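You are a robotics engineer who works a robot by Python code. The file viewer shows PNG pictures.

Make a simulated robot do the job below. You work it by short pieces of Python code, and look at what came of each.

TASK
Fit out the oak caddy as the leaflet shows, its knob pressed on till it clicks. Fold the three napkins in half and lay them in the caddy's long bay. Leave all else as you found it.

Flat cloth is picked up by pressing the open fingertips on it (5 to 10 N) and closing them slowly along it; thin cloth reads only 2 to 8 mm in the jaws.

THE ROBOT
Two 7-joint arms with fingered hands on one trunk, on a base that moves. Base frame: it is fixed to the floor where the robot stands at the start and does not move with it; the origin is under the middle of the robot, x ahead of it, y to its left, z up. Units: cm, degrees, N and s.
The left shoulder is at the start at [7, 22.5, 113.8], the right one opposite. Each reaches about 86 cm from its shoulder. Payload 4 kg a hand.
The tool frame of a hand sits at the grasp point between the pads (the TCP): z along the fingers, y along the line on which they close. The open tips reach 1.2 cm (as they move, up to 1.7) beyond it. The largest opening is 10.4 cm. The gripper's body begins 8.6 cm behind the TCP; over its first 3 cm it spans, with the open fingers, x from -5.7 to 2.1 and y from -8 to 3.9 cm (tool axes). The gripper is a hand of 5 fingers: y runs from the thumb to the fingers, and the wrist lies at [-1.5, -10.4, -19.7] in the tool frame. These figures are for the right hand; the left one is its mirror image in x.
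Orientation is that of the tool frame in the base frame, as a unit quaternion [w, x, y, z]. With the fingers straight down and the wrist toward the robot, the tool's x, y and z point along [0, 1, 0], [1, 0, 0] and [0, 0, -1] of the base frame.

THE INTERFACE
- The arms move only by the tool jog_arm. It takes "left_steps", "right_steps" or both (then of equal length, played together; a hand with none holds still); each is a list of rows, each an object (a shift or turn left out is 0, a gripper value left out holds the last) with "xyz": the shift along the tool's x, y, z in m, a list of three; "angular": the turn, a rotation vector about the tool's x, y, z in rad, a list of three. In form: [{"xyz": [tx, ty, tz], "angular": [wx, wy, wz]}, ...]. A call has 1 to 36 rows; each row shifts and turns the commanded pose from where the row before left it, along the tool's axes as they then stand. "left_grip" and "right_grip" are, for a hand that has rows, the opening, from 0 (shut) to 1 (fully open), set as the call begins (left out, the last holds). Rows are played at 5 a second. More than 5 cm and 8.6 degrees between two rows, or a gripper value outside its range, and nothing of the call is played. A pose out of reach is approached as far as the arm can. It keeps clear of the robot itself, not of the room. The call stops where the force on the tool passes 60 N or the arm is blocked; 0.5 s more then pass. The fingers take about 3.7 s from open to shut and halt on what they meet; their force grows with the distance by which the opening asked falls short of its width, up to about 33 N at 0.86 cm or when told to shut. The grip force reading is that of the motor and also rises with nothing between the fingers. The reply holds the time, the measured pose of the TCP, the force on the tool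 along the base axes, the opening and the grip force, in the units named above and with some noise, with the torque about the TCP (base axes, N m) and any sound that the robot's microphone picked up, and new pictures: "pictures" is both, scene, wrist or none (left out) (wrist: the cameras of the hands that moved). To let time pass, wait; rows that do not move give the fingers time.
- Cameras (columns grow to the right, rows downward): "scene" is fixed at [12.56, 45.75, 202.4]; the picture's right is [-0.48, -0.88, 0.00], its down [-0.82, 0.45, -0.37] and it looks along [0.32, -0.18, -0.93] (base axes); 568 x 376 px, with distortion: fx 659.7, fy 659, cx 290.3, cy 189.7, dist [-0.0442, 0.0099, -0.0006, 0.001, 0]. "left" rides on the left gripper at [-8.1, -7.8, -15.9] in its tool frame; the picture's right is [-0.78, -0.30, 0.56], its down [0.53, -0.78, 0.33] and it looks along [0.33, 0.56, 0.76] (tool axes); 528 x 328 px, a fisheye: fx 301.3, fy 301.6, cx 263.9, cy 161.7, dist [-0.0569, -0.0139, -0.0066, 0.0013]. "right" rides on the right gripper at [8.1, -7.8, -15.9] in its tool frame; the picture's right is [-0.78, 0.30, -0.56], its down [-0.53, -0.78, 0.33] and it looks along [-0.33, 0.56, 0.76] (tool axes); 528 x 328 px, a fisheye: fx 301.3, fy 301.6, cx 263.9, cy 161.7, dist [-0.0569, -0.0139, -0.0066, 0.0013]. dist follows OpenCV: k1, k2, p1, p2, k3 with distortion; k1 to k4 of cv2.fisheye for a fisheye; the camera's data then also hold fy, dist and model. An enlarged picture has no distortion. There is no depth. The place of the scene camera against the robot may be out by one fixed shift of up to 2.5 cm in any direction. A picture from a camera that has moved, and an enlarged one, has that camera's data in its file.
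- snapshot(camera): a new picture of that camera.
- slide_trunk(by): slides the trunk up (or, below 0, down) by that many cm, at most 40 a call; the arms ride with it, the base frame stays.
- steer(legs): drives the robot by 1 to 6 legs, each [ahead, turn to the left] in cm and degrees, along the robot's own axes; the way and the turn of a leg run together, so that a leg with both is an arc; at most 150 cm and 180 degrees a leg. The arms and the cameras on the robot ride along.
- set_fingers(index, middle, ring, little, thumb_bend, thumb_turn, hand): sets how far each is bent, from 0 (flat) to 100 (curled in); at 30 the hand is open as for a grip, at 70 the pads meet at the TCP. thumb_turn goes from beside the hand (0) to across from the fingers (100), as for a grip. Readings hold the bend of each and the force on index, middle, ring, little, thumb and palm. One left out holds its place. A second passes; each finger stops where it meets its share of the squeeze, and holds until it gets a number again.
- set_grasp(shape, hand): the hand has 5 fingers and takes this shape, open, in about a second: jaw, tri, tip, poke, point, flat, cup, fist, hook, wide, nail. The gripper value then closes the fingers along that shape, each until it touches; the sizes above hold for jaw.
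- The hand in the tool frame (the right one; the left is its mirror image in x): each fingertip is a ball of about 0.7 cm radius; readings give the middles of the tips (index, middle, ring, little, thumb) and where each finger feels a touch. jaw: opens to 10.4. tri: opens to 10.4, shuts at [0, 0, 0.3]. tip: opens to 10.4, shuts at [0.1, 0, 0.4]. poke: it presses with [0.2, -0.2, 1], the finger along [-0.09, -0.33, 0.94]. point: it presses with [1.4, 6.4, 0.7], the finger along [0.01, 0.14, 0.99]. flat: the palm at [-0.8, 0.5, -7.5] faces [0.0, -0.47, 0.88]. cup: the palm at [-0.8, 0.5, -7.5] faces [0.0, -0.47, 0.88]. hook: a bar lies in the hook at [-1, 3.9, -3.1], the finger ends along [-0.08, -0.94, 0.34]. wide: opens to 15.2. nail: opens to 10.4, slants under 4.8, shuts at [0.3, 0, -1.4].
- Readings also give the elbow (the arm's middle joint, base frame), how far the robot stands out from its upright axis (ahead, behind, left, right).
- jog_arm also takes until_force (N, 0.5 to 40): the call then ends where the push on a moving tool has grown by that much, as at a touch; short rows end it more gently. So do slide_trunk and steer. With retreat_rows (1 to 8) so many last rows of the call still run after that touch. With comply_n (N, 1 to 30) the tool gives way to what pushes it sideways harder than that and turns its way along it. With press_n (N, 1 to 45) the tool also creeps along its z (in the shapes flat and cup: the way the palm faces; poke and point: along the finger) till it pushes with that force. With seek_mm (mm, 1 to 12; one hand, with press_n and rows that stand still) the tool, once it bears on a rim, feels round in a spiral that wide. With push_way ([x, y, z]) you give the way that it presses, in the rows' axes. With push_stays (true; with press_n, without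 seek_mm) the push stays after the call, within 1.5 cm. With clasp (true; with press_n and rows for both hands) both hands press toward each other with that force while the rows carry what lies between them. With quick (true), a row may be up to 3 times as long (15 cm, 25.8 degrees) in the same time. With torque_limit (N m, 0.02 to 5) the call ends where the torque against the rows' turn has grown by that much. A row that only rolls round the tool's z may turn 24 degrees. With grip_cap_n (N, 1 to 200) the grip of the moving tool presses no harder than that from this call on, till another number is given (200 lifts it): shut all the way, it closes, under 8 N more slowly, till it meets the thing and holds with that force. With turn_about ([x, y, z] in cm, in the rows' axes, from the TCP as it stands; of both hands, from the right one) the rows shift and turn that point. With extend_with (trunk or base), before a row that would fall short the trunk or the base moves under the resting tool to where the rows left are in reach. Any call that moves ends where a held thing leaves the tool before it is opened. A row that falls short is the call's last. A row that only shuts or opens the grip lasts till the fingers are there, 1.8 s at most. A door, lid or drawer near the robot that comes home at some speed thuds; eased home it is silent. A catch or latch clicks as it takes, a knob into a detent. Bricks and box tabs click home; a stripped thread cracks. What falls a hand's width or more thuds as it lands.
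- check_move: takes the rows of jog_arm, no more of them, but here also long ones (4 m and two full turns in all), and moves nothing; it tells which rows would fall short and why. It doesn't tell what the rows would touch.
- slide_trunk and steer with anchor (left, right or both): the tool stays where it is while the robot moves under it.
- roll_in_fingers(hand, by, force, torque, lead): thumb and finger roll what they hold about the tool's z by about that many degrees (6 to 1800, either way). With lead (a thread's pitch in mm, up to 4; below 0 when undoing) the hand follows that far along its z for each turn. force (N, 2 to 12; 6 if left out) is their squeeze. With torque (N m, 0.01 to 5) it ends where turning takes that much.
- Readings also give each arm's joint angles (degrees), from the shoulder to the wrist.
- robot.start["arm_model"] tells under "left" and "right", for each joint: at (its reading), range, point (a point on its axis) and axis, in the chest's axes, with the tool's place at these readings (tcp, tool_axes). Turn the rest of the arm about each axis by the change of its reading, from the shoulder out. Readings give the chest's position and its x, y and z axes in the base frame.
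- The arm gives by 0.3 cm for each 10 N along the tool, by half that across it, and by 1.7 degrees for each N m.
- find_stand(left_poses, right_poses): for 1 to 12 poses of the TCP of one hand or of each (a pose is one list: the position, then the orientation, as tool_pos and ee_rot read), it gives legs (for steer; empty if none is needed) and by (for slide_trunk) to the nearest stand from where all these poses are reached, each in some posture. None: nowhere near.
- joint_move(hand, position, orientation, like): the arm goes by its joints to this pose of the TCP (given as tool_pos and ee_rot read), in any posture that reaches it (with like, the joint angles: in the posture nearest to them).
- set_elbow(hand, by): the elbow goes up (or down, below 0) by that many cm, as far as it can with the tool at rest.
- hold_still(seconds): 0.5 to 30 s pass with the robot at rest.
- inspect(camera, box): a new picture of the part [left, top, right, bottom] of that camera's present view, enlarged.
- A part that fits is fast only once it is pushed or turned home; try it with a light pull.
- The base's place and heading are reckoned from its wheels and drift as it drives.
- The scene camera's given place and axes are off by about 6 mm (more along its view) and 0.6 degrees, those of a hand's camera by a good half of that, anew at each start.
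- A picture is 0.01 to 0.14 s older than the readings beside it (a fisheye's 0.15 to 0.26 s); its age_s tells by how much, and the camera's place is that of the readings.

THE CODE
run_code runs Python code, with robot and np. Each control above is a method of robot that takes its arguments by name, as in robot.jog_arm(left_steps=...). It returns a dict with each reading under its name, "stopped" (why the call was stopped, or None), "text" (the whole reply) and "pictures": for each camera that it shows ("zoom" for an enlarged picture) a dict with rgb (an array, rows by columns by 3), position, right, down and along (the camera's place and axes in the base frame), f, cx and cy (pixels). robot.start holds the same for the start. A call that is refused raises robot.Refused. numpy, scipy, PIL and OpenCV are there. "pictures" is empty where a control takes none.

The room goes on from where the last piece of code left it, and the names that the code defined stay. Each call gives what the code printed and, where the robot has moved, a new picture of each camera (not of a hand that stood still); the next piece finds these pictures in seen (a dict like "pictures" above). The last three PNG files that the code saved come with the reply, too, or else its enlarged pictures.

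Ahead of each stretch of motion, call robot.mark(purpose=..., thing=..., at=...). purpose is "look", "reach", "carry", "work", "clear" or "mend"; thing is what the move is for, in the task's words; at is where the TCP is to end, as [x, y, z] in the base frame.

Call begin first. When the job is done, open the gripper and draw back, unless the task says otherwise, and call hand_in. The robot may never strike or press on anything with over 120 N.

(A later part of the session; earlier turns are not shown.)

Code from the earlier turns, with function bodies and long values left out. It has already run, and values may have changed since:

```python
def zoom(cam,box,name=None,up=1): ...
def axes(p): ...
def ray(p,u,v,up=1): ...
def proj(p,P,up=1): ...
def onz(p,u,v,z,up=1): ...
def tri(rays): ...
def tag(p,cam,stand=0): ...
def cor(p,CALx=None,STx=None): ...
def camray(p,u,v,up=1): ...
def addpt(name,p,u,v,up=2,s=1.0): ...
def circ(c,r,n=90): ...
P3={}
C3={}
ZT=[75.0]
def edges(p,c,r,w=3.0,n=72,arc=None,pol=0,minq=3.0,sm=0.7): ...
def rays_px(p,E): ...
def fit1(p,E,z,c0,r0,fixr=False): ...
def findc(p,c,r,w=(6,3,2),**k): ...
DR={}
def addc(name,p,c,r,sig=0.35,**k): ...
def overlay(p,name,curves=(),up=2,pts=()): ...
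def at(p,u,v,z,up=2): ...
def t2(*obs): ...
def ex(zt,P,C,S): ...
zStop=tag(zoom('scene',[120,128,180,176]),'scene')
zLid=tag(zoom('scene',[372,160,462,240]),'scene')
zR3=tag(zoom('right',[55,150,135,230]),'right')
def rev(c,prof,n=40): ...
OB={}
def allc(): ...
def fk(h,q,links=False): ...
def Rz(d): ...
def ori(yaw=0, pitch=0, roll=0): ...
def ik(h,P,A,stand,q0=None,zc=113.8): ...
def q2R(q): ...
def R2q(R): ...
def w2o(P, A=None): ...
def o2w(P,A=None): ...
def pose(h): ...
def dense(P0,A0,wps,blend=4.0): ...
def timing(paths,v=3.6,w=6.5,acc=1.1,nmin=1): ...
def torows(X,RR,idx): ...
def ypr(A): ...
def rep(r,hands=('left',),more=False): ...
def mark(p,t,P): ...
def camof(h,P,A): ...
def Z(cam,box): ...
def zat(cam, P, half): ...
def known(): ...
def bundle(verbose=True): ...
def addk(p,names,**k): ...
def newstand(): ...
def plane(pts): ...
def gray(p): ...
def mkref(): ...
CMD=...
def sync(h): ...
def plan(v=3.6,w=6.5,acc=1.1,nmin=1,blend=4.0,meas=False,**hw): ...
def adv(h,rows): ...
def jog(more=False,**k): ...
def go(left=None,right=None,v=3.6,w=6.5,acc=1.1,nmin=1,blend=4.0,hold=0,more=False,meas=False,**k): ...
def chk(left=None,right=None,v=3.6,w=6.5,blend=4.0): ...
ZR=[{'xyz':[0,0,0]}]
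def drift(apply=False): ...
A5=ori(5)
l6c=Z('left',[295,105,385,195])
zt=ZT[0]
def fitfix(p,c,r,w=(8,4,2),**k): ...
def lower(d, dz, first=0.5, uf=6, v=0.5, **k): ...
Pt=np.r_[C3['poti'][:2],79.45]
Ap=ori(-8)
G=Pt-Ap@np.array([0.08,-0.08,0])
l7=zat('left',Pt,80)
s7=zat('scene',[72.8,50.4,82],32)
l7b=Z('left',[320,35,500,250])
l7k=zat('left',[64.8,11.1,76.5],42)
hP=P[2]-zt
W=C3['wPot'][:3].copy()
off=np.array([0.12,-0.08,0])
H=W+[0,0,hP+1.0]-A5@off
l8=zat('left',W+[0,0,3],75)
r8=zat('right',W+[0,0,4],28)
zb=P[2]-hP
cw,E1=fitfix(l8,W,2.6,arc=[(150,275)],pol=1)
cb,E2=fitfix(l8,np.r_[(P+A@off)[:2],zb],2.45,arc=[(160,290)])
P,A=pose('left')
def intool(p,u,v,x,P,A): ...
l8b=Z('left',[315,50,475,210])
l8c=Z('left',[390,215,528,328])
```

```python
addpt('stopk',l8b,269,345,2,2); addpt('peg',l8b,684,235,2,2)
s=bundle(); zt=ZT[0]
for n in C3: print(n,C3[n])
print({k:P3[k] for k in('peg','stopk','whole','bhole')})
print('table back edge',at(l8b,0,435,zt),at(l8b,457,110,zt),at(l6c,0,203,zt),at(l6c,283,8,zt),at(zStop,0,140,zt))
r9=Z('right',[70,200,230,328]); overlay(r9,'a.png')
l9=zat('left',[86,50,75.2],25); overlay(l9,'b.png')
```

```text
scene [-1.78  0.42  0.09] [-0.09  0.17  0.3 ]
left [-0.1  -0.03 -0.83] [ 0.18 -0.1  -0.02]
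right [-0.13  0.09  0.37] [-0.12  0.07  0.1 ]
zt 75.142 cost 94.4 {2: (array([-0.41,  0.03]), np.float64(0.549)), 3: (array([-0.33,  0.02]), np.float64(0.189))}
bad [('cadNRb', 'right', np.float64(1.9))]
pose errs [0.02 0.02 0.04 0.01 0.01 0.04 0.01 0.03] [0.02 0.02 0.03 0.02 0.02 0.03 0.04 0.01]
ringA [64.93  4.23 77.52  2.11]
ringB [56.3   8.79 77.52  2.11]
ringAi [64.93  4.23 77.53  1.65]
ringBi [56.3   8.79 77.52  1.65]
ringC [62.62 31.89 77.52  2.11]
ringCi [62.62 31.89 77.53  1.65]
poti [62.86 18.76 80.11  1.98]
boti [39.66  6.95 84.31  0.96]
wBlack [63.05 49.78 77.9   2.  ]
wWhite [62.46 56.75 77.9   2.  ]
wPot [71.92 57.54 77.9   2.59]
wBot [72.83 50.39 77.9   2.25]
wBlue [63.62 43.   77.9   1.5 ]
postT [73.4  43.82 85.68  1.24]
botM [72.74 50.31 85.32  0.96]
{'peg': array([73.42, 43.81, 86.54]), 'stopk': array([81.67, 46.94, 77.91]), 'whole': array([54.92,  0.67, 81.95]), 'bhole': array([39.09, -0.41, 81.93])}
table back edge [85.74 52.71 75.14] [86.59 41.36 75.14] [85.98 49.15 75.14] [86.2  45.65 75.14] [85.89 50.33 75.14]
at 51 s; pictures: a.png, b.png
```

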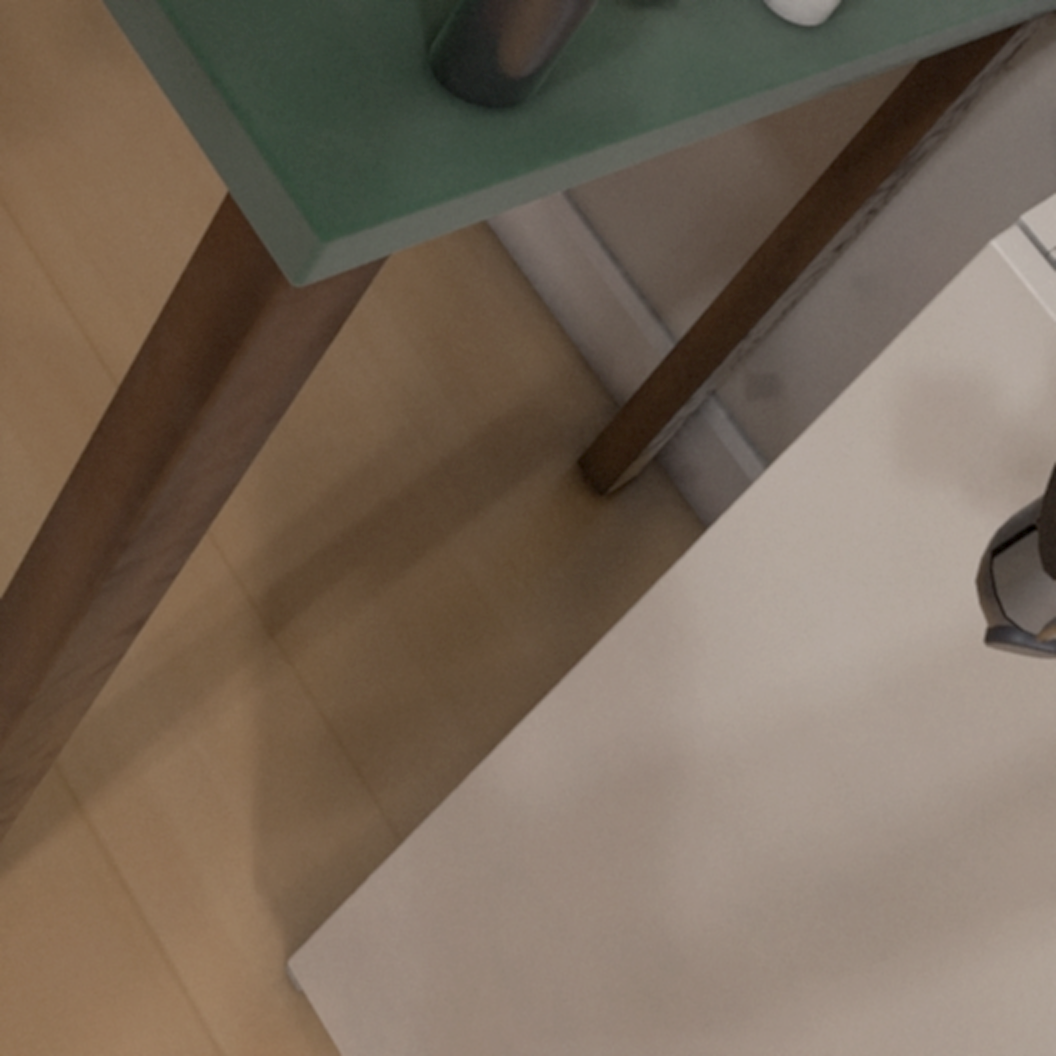

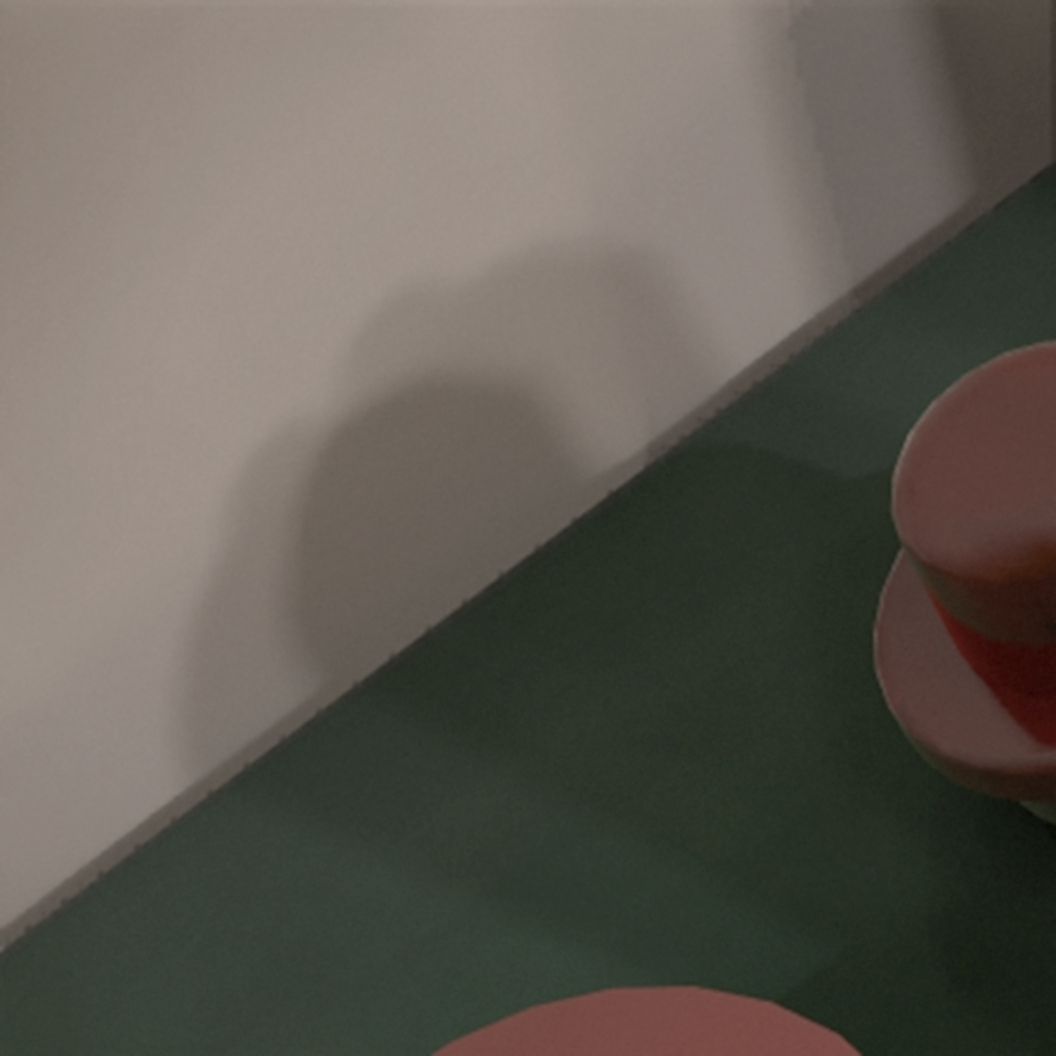

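```python
n5=np.array([np.cos(np.radians(4.8)),np.sin(np.radians(4.8)),0])
for u,v in((487,222),(600,378),(705,520)): X=at(r9,u,v,0); print('skirting foot',X,X@n5)
for z in (6,7,8,10):
    X=at(r9,570,192,z); print(z,'top at wall',X@n5)
print('table edge',np.array([85.98,49.15,0])@n5,'stopper',P3['stopk']@n5,'leg',at(r9,603,492,0)@n5)
# stopper flange circle
for p,c0 in((zStop,at(zStop,331,234,76.5)),(l6c,at(l6c,258,358,76.5)),(l8b,at(l8b,286,385,76.5))):
    print(c0)
X,e=t2((zStop,331,232),(l6c,258,358),(l8b,286,385)); print('flange top',X,e)
OB['stop']=(P3['stopk'][:2].copy(),[(0.82,zt),(0.82,zt+1.0),(1.3,zt+1.0),(1.3,zt+1.35),(0.78,zt+1.35),(0.78,77.8)])
overlay(l6c,'a.png',rev(*OB['stop'],n=60))
```

```text
skirting foot [86.76 31.25  0.  ] 89.07001576600132
skirting foot [88.51 11.61  0.  ] 89.16662963727536
skirting foot [90.19 -5.41  0.  ] 89.42397343409482
6 top at wall 93.87083972099443
7 top at wall 93.07265928727179
8 top at wall 92.27447885354918
10 top at wall 90.67811798610396
table edge 89.7912220380557 stopper 85.30758164720883 leg 82.99856853768343
[81.65 46.96 76.5 ]
[81.72 46.93 76.5 ]
[81.71 46.96 76.5 ]
flange top [81.72 46.95 76.48] [0.02, 0.02, 0.01]
at 51 s; pictures: a.png
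```

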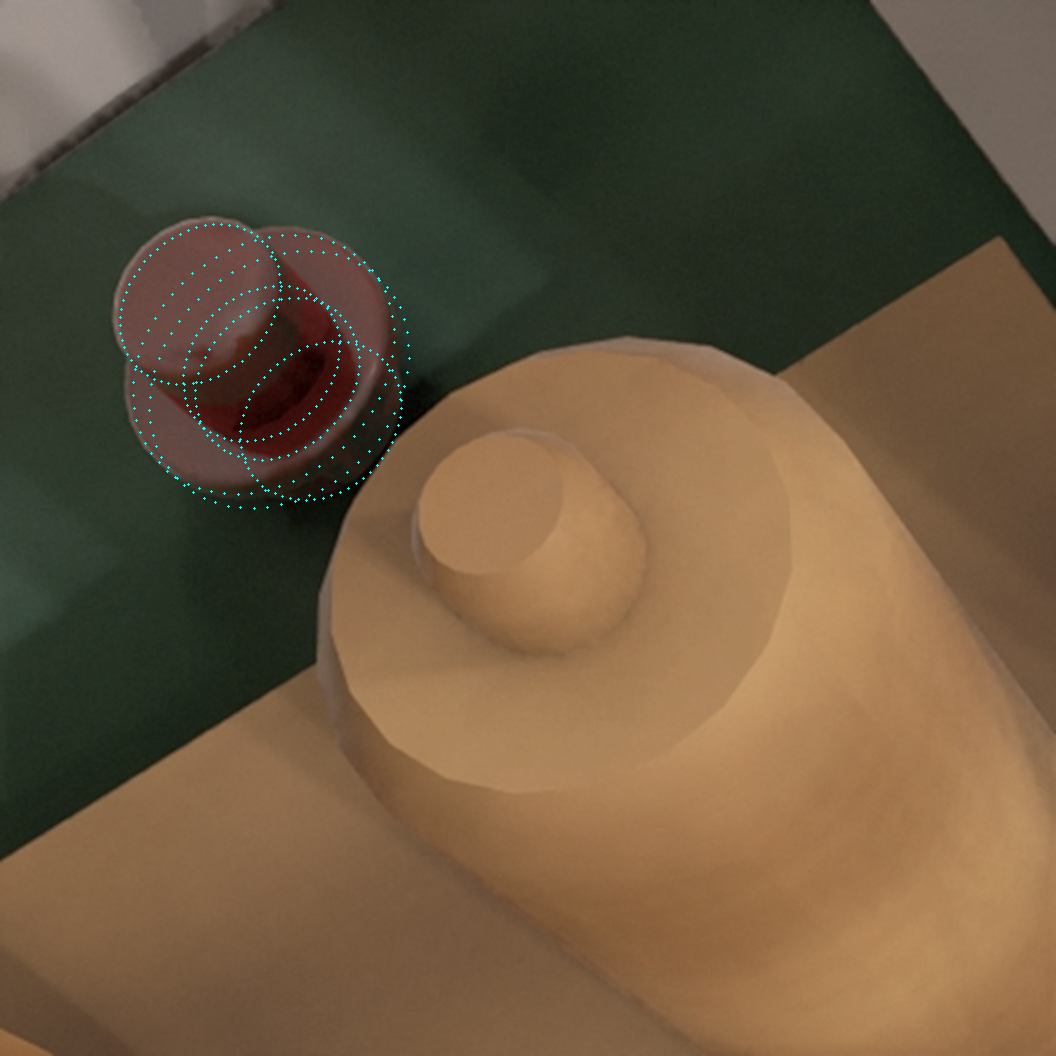

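```python
def release(thing,grip,up,still=4,**k):
    P,A=o2w(*CMD['left']); mark('clear',thing,P+[0,0,up])
    st=plan(left=[(P+[0,0,up],A)],v=2.5,acc=1.2)
    return jog(left_steps=ZR*still+st['left_steps'],left_grip=grip,**k)
r=release('yellow pot',0.62,4.5)
As=ori(5,6); ST=np.r_[P3['stopk'][:2]+[0.02,0],77.78]; G=ST-As@np.array([0.04,0.05,0]); G[2]=77.78
mark('reach','red stopper',G)
P,A=pose('left')
wp=[([74,56,89],ori(5,3),3),([79.5,48,89],As,3),(G+[-0.4,0,6],As,2),(G+[0,0,2.5],As)]
chk(left=wp+[(G,As)])
r=go(left=wp,v=2.2,left_grip=0.25,hold=2,more=True,grip_cap_n=7)
l10=zat('left',ST,55); overlay(l10,'a.png',rev(*OB['stop']))
r10=zat('right',ST+[0,0,8],40); overlay(r10,'b.png')
```

```text
t=53.8 left [72.09 57.46 84.73] [5.1 0.  0. ] F [0.0, -0.6, -0.4] open 6.39 ff [0.0, 0.0, 0.0, 0.1, 0.1, 0.0] | stop: None
   extra {"left joints allow a turn about the tool's z of": [90.0, -130.0], 'stops so far': 2}
11 rows: ['every row is in reach']
t=56.9 left [81.57 46.77 80.27] [ 5.1  5.7 -0.1] F [-0.3, -0.9, 2.8] open 2.69 ff [0.0, 0.0, 0.1, 0.1, 0.0, 0.0] | stop: None
   tips [[-0.88, 1.99, 0.35], [0.92, 2.03, 0.41], [2.52, -0.71, -5.52], [3.61, -0.8, -6.1], [-0.02, -2.1, 0.24]] bend [60.0, 60.0, 95.0, 96.0, 60.0, 100.0] q [46.0, 48.7, -39.7, 67.4, 36.5, -54.6, 35.1] elb [40.3, 57.5, 99.1] chest [3.24, 20.41, 113.76]
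   extra {'left_mean force': [-0.31, -0.93, 2.16], 'right_mean force': [-0.16, -0.74, 0.0], "left joints allow a turn about the tool's z of": [60.0, -80.0], 'stops so far': 2}
at 57 s; pictures: scene, left, a.png, b.png
```

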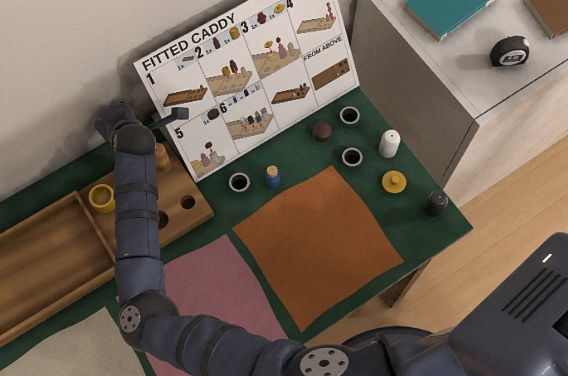

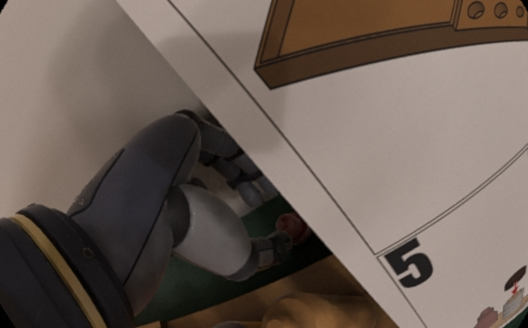

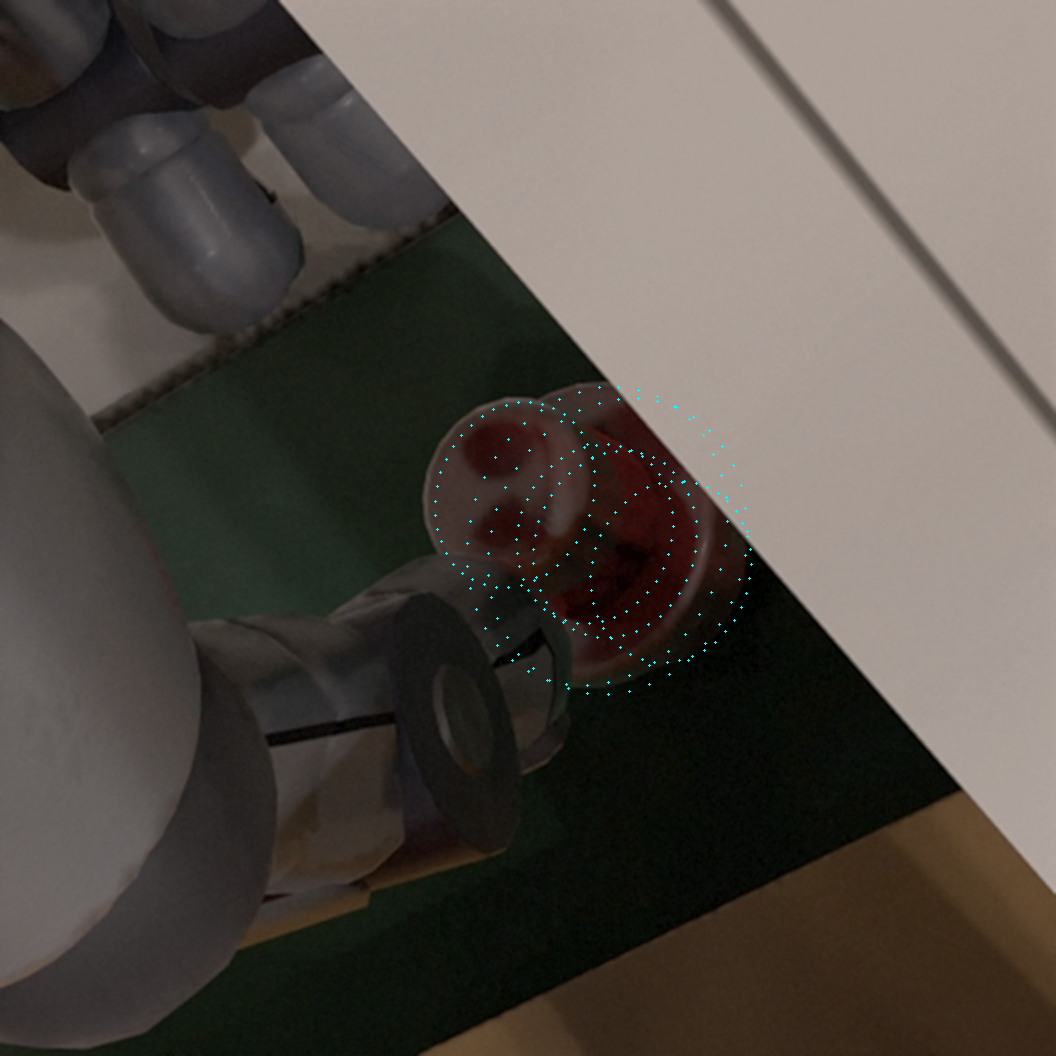

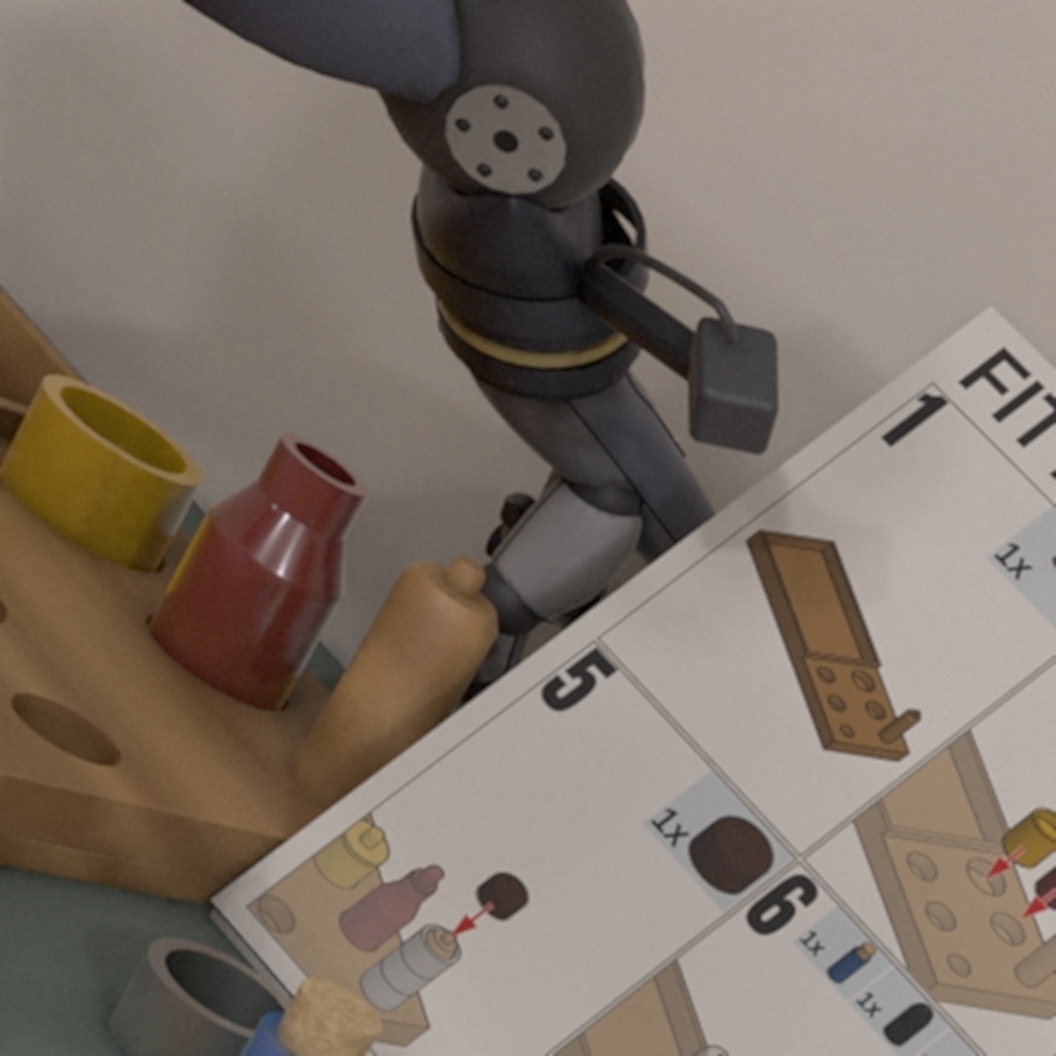

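```python
G2=G+[0.03,0.03,0]
r=go(left=[(G2+[0,0,1.6],As,0.3),(G2,As)],v=0.6,acc=0.3,meas=True,until_force=6,hold=1)
if not r['stopped']:
    r=jog(True,left_steps=ZR,left_grip=0.0,grip_cap_n=7)
l11=zat('left',ST,55); overlay(l11,'a.png',rev(*OB['stop']))
```

```text
t=58.8 left [81.66 46.91 77.79] [4.7 6.4 0.2] F [-0.5, -1.0, 0.1] open 2.69 ff [0.0, 0.2, 0.0, 0.0, 0.1, 0.0] | stop: None
   extra {"left joints allow a turn about the tool's z of": [60.0, -80.0], 'stops so far': 2}
t=60.5 left [81.67 46.9  77.81] [4.7 6.4 0.2] F [0.3, -1.0, 0.9] open 0.65 ff [1.9, 2.8, 0.0, 0.0, 4.7, 0.0] | stop: None
   tips [[-0.85, 1.04, 0.47], [0.9, 1.0, 0.37], [2.52, -0.71, -6.0], [3.6, -0.69, -6.54], [0.05, -1.28, 0.31]] bend [67.0, 67.0, 98.0, 99.0, 67.0, 100.0] q [45.0, 48.1, -41.9, 64.9, 36.0, -50.0, 36.0] elb [40.2, 57.3, 98.51] chest [3.23, 20.4, 113.77]
   extra {'left_mean force': [-0.27, -0.92, 0.57], 'left_touch': [[-0.54, 0.62, 0.41], [0.5, 0.66, 0.35], None, None, [0.01, -0.69, 0.46]], 'right_mean force': [-0.18, -0.72, -0.02], "left joints allow a turn about the tool's z of": [60.0, -80.0], 'stops so far': 2}
at 61 s; pictures: scene, left, a.png
```

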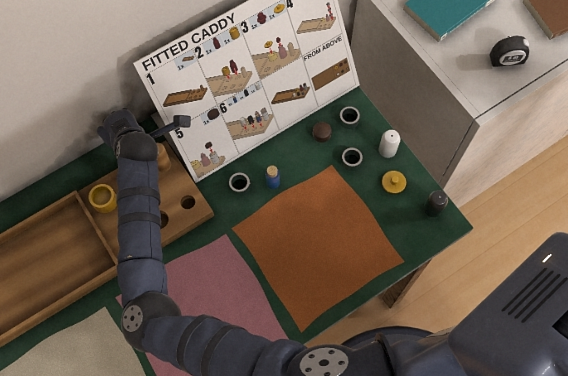

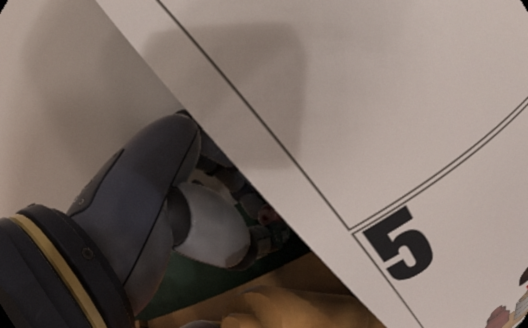

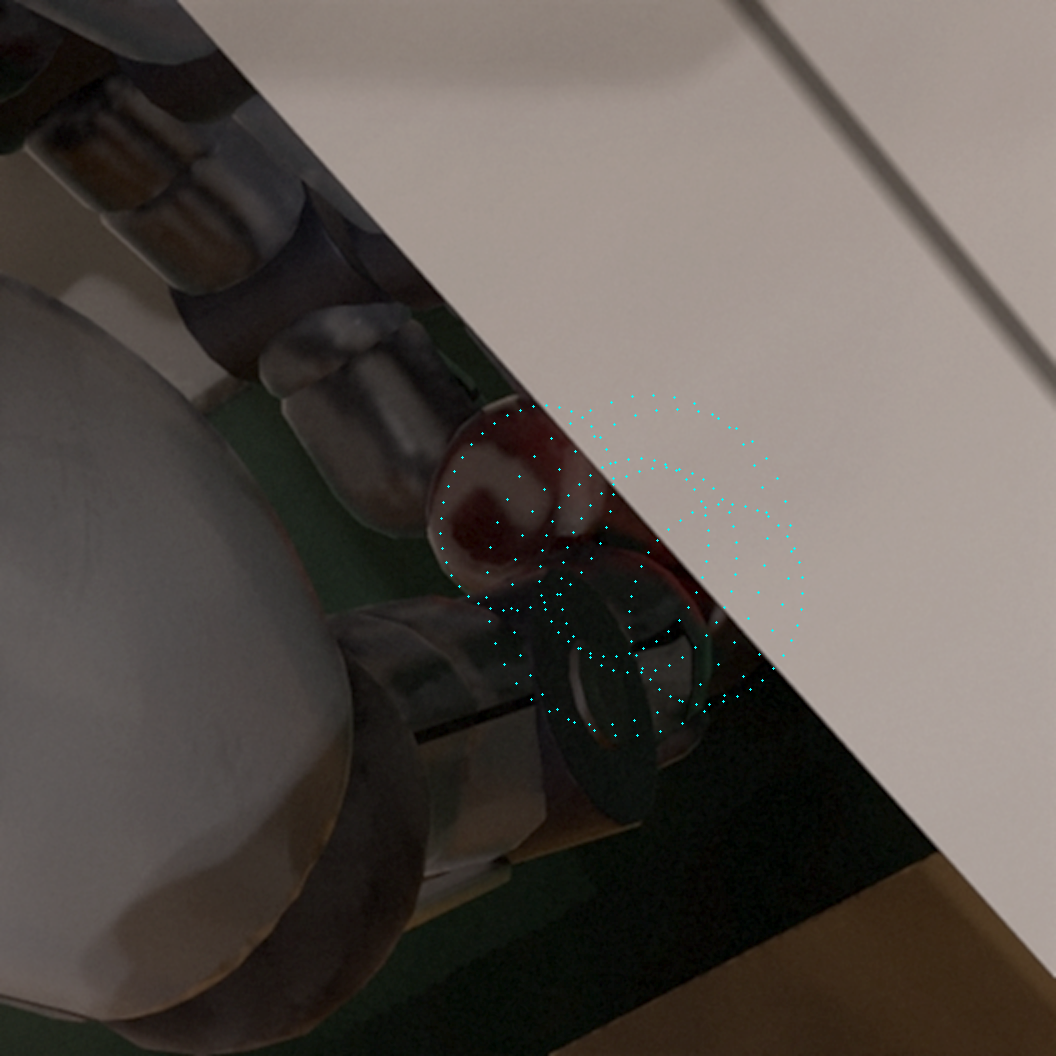

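```python
P,A=pose('left'); hS=P[2]-zt; offS=np.r_[P3['stopk'][:2]+[0.04,0.02],zt]-P
M=C3['botM'][:3].copy(); M[:2]=[72.8,50.32]
H=M+[0,0,0.8]-offS
mark('carry','red stopper into the bottle',H-[0,0,1.8])
Pc,Ac=o2w(*CMD['left'])
r=go(left=[(Pc+[0,0,12.3],Ac,2.5),(H+[0,0,1.3],Ac,1.0),(H,Ac)],v=2.6,hold=2,more=True)
P,A=pose('left')
l12=zat('left',M+[0,0,1.5],45); r12=zat('right',M+[0,0,1.5],14)
def stopm(foot): return [circ(foot+[0,0,z],rr,50) for rr,z in[(0.82,0),(1.3,1.0),(1.3,1.35),(0.78,2.7)]]
overlay(l12,'a.png',stopm(P+offS)+[circ(M,0.96,50),circ(M,1.35,50)]); overlay(r12,'b.png',stopm(P+offS)+[circ(M,0.96,50),circ(M,1.35,50)])
print(P+offS,M)
```

```text
t=63.3 left [72.72 50.11 88.75] [ 4.7  6.4 -0. ] F [0.8, -0.7, -0.3] open 0.78 ff [1.8, 3.4, 0.0, 0.0, 5.1, 0.0] | stop: None
   tips [[-0.97, 0.91, 0.38], [0.88, 1.17, 0.35], [2.55, -0.54, -6.43], [3.6, -0.58, -6.85], [0.05, -1.28, 0.31]] bend [69.0, 67.0, 100.0, 100.0, 66.0, 100.0] q [37.4, 70.2, -35.7, 96.5, 45.3, -62.2, 45.6] elb [34.0, 66.5, 105.0] chest [3.23, 20.41, 113.83]
   extra {'left_mean force': [1.03, -0.69, -0.22], 'left_touch': [[-0.43, 0.52, 0.44], [0.57, 0.69, 0.34], None, None, [0.06, -0.71, 0.37]], 'right_mean force': [-0.48, -0.39, -0.45], "left joints allow a turn about the tool's z of": [130.0, -150.0], 'stops so far': 2}
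[72.76 50.17 86.08] [72.8  50.32 85.32]
at 63 s; pictures: scene, left, a.png, b.png
```

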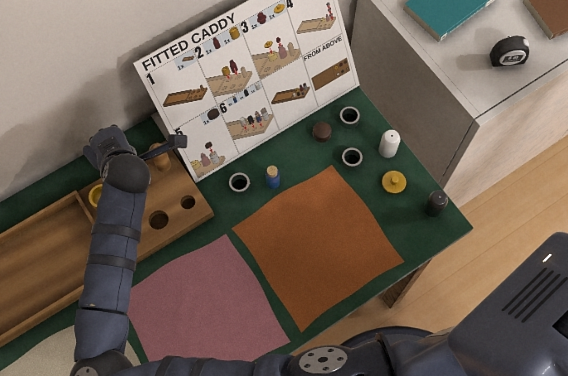

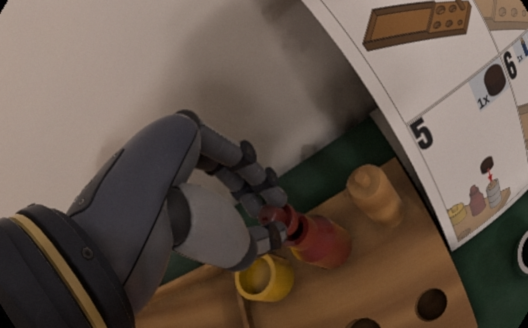

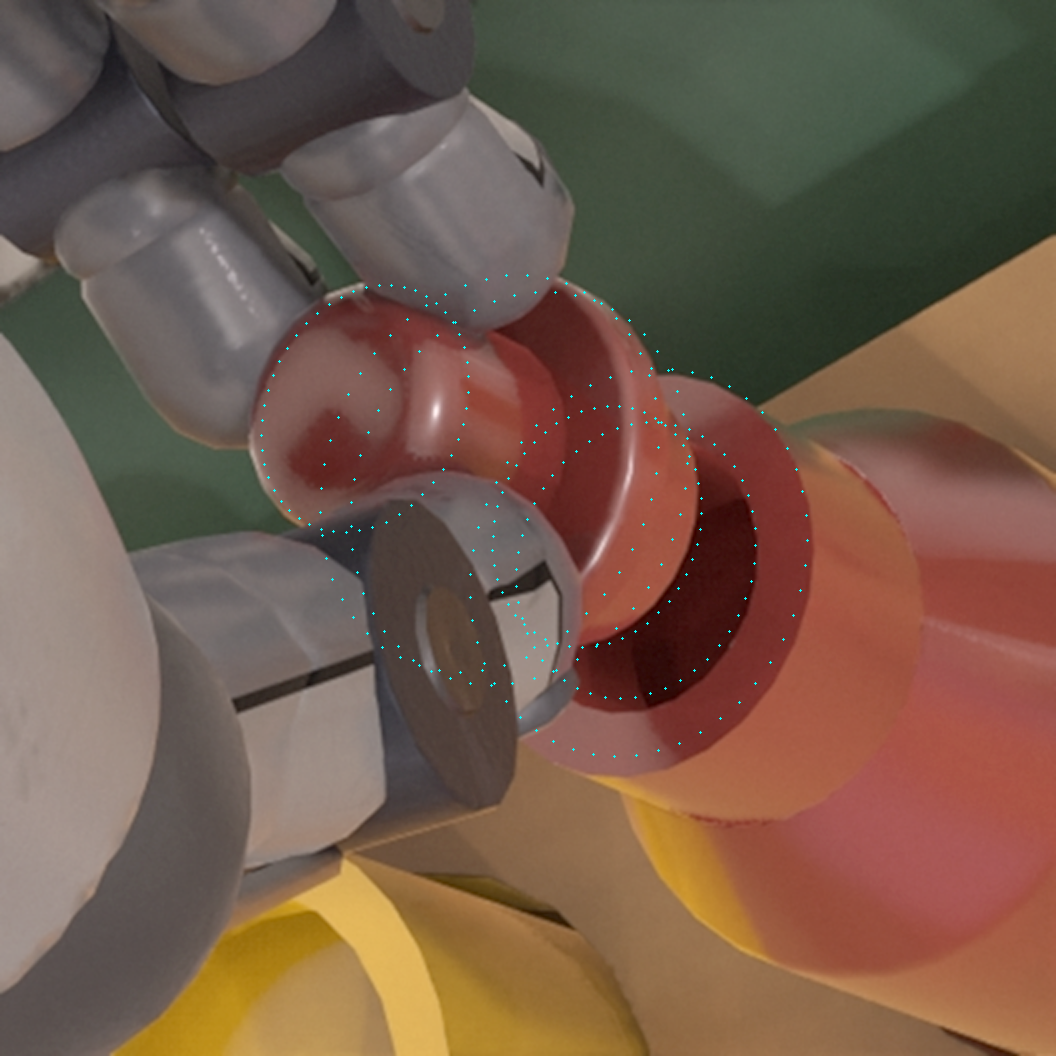

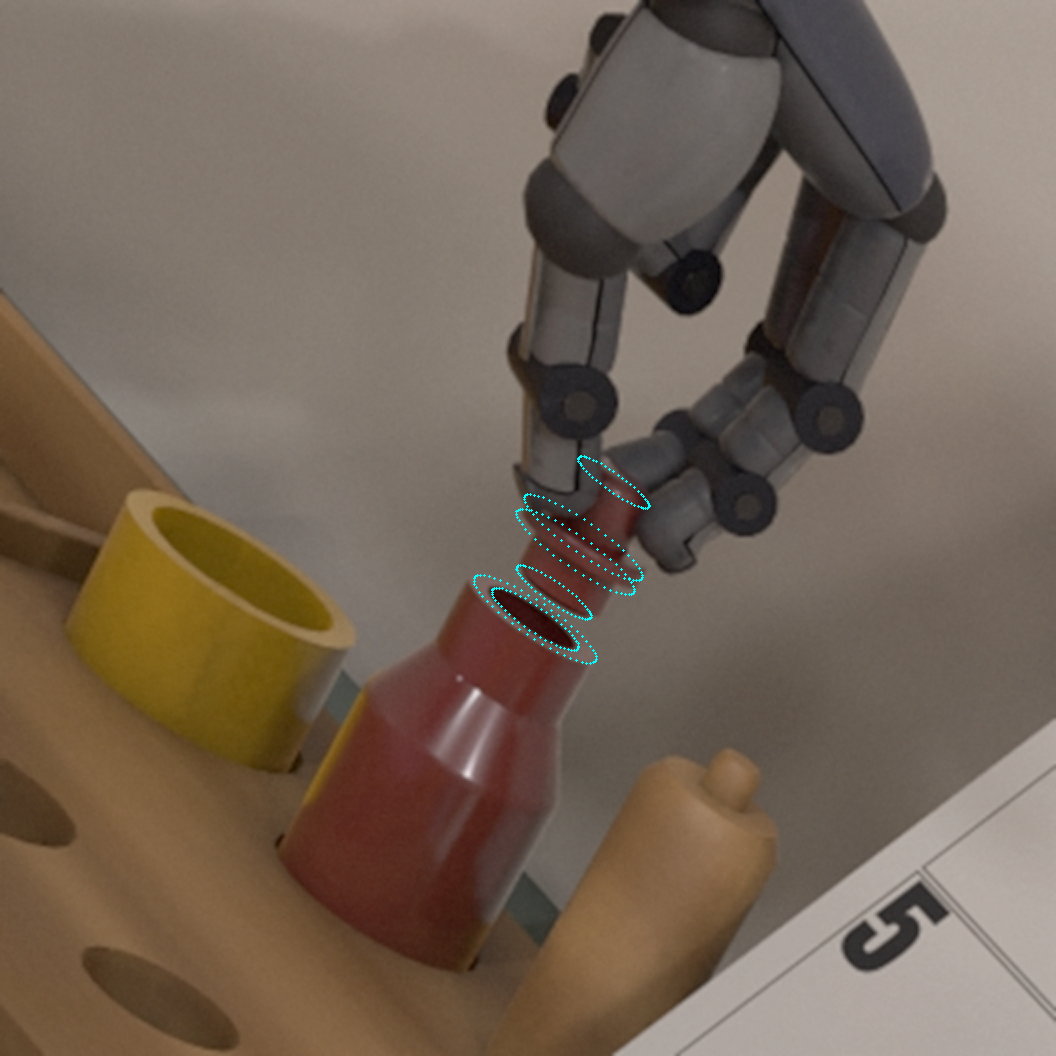

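```python
cw,E1=fitfix(l12,M,0.96,arc=[(140,270)],pol=1)
cb,E2=fitfix(l12,P+offS,0.82,arc=[(165,275)])
print(cw,cb)
d=cw-cb
assert np.abs(d[:2]).max()<0.35
r=lower(d,1.9,first=0.4,uf=5,v=0.4,hold=1,more=True)
print('foot',pose('left')[0]+offS)
r13=zat('right',M+[0,0,1.0],12); overlay(r13,'a.png')
```

```text
[72.7  50.34 85.32] [72.82 50.19 86.08]
t=65.1 left [72.61 50.24 86.89] [4.7 6.4 0.2] F [0.6, -1.9, 0.9] open 0.78 ff [2.2, 3.6, 0.0, 0.0, 5.1, 0.1] | stop: None
   tips [[-0.97, 0.91, 0.38], [0.98, 1.06, 0.38], [2.55, -0.54, -6.43], [3.6, -0.58, -6.85], [0.05, -1.28, 0.31]] bend [69.0, 67.0, 100.0, 100.0, 66.0, 100.0] q [35.2, 69.9, -36.2, 95.9, 43.8, -59.9, 46.7] elb [33.8, 66.5, 104.6] chest [3.23, 20.4, 113.83]
   extra {'left_touch': [[-0.56, 0.64, 0.41], [0.6, 0.7, 0.38], None, None, [0.13, -0.75, 0.41]], "left joints allow a turn about the tool's z of": [120.0, -150.0], 'stops so far': 2}
foot [72.65 50.3  84.22]
at 65 s; pictures: scene, left, a.png
```

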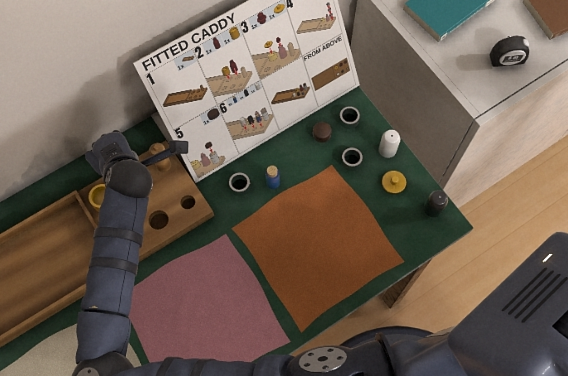

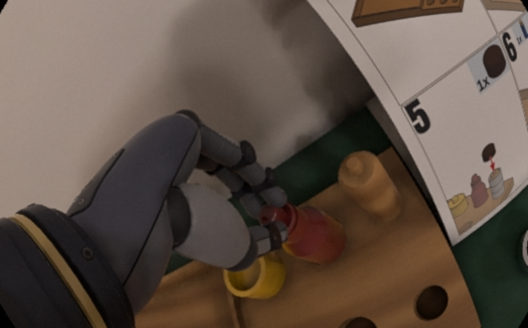

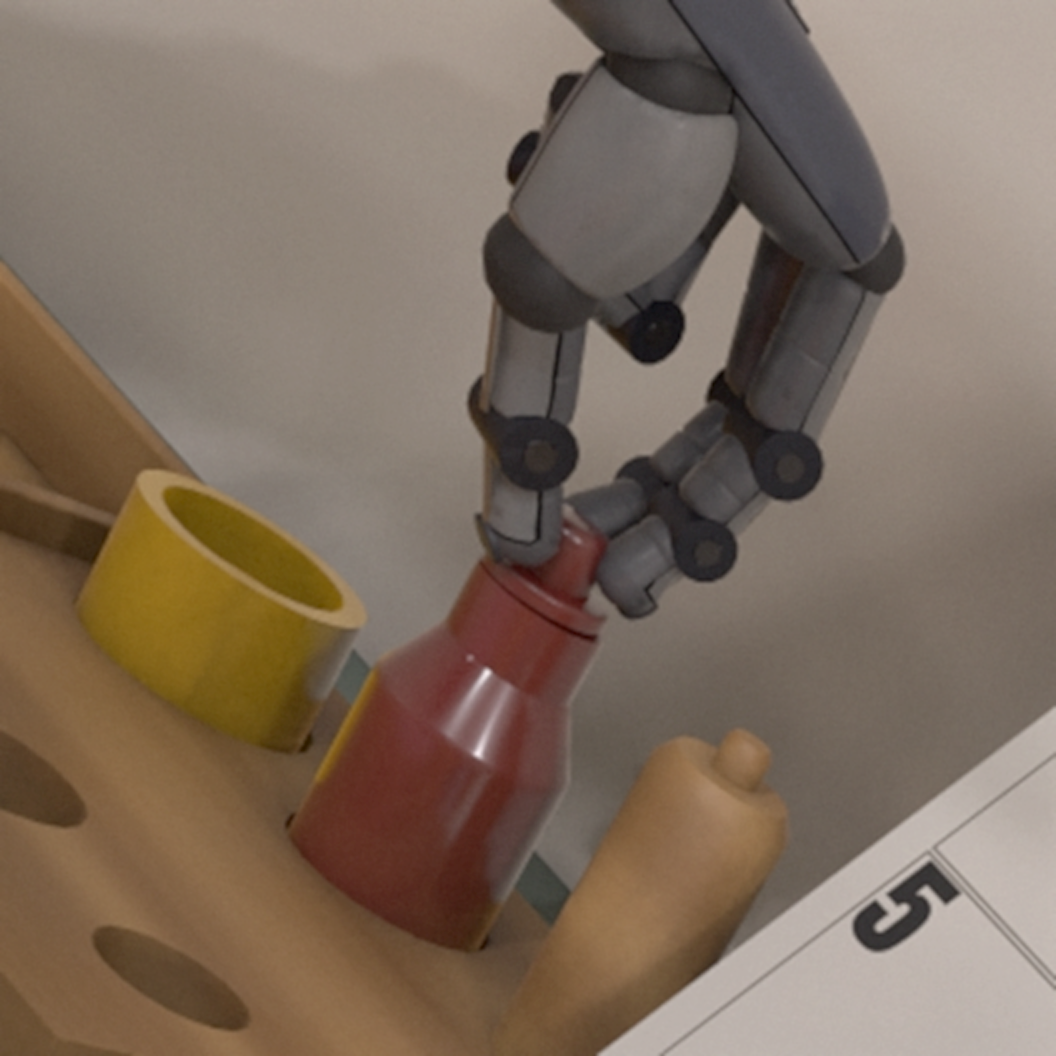

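```python
sLid=zat('scene',[47.75,3.8,76],20); rLid=zat('right',[47.75,3.8,76],16)
sK=zat('scene',[62.5,18,77],45); rK=zat('right',[64.9,11.1,76],14)
X,e=t2((zR3,613,480),(zLid,358,182)); print('lid knob',X,e)
OB['lid']=(X[:2],[(1.83,zt),(2.45,zt+0.75),(2.45,zt+1.05),(0.78,zt+1.05),(0.78,zt+2.4)])
OB['knob']=([64.98,11.05],[(1.95,zt),(1.95,zt+1.6),(1.6,zt+2.0)])
overlay(sLid,'a.png',rev(*OB['lid'])); overlay(rLid,'b.png',rev(*OB['lid'])); overlay(l7k,'c.png',rev(*OB['knob']))
```

```text
lid knob [47.79  3.69 77.28] [0.01, 0.01]
at 65 s; pictures: a.png, b.png, c.png
```

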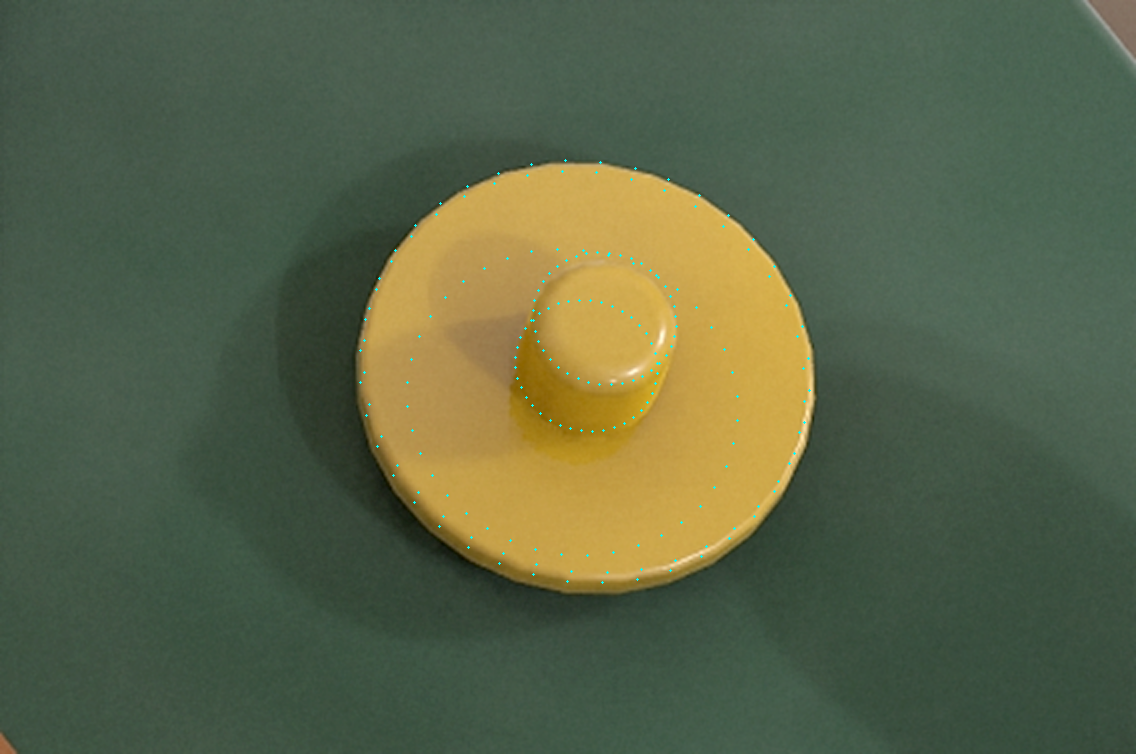

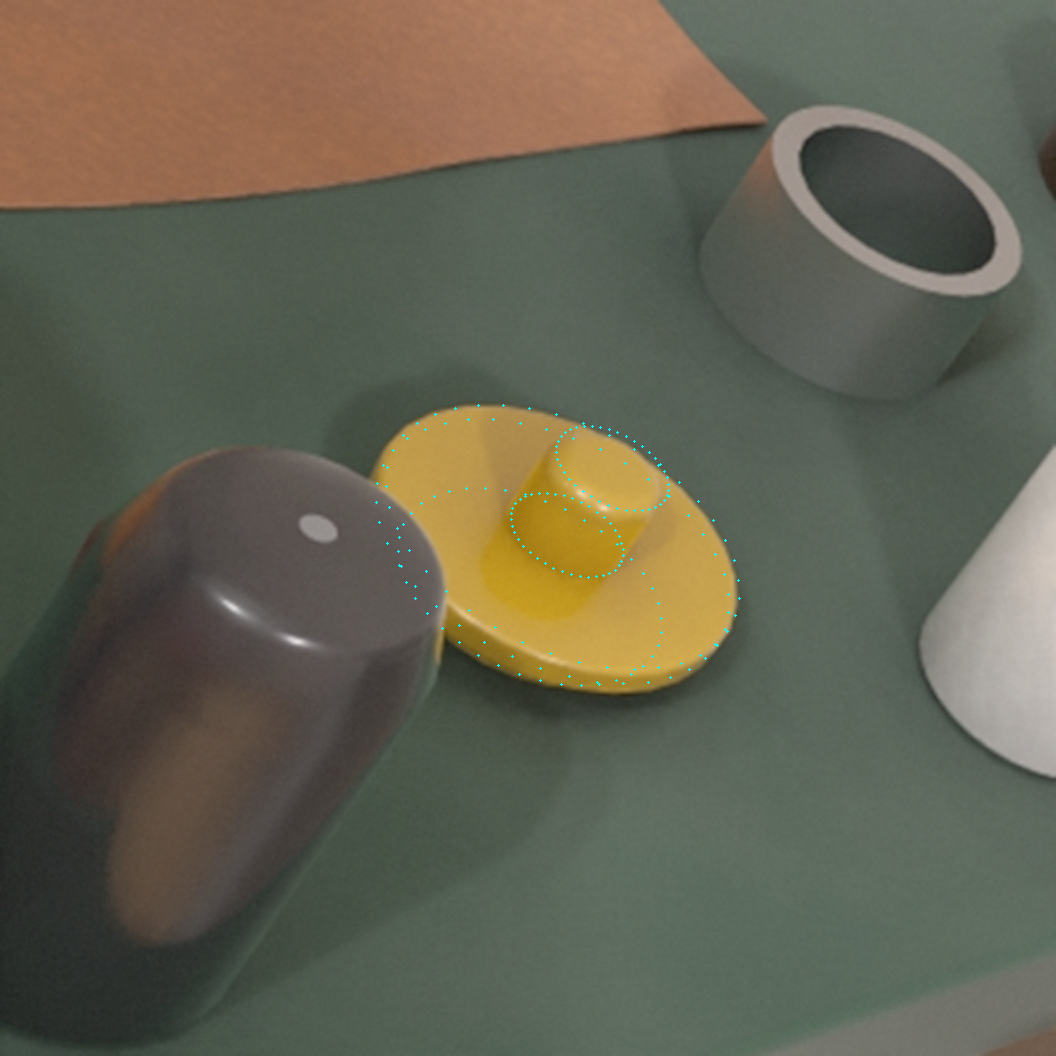

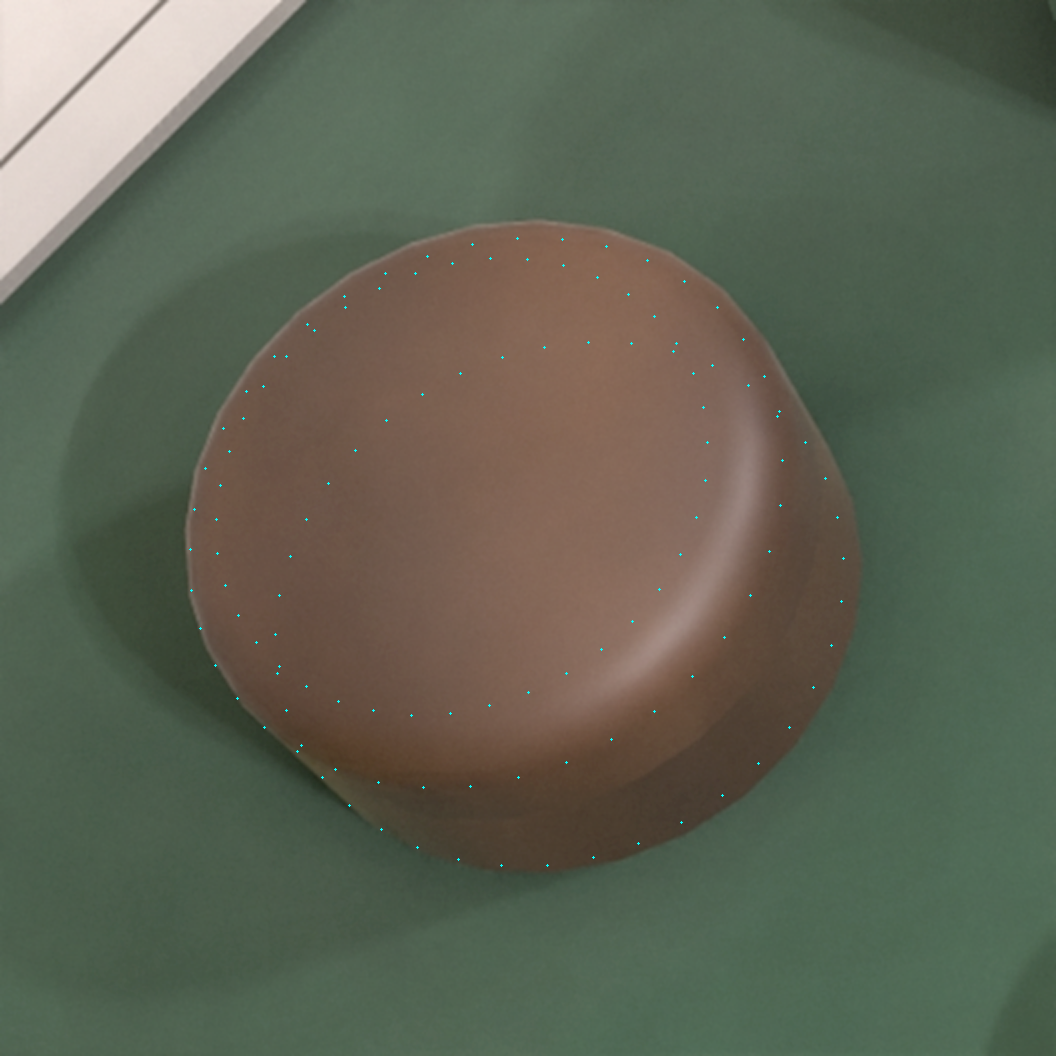

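```python
r=release('red stopper',0.26,3.0,still=4)
Al=ori(-15); LD=np.array([47.77,3.69,77.5]); G=LD-Al@np.array([0.03,0.03,0])
mark('reach','yellow lid',G)
P,A=pose('left')
wp=[([62,40,91],ori(0,2),8),(G+[-0.5,2,9],Al,5),(G+[0,0,1.6],Al)]
chk(left=wp+[(G,Al)])
r=go(left=wp,hold=1,more=True)
l13=zat('left',LD,55); overlay(l13,'a.png',rev(*OB['lid']))
overlay(zat('right',LD+[0,0,3],40),'b.png')
overlay(zat('right',M+[0,0,-2],20),'c.png')
```

```text
t=68.1 left [72.6  50.22 89.88] [ 4.7  6.4 -0. ] F [1.8, 0.2, 1.6] open 2.62 ff [0.0, 0.0, 0.0, 0.0, 0.1, 0.1] | stop: None
   extra {"left joints allow a turn about the tool's z of": [130.0, -160.0], 'stops so far': 2}
21 rows: ['every row is in reach']
t=72.4 left [47.58  3.51 79.08] [-14.9  -0.2  -0. ] F [0.0, -2.3, 1.8] open 2.62 ff [0.1, 0.0, 0.0, 0.0, 0.0, 0.0] | stop: None
   tips [[-0.93, 2.08, 0.4], [0.9, 2.11, 0.39], [2.51, -0.69, -5.58], [3.59, -0.91, -6.24], [0.0, -2.1, 0.3]] bend [60.0, 59.0, 95.0, 96.0, 60.0, 100.0] q [46.1, 12.2, -71.6, 106.2, 12.3, -98.6, 74.9] elb [41.0, 37.6, 91.6] chest [3.23, 20.39, 113.8]
   extra {"left joints allow a turn about the tool's z of": [240.0, -90.0], 'stops so far': 2}
at 72 s; pictures: scene, left, a.png, b.png, c.png
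```

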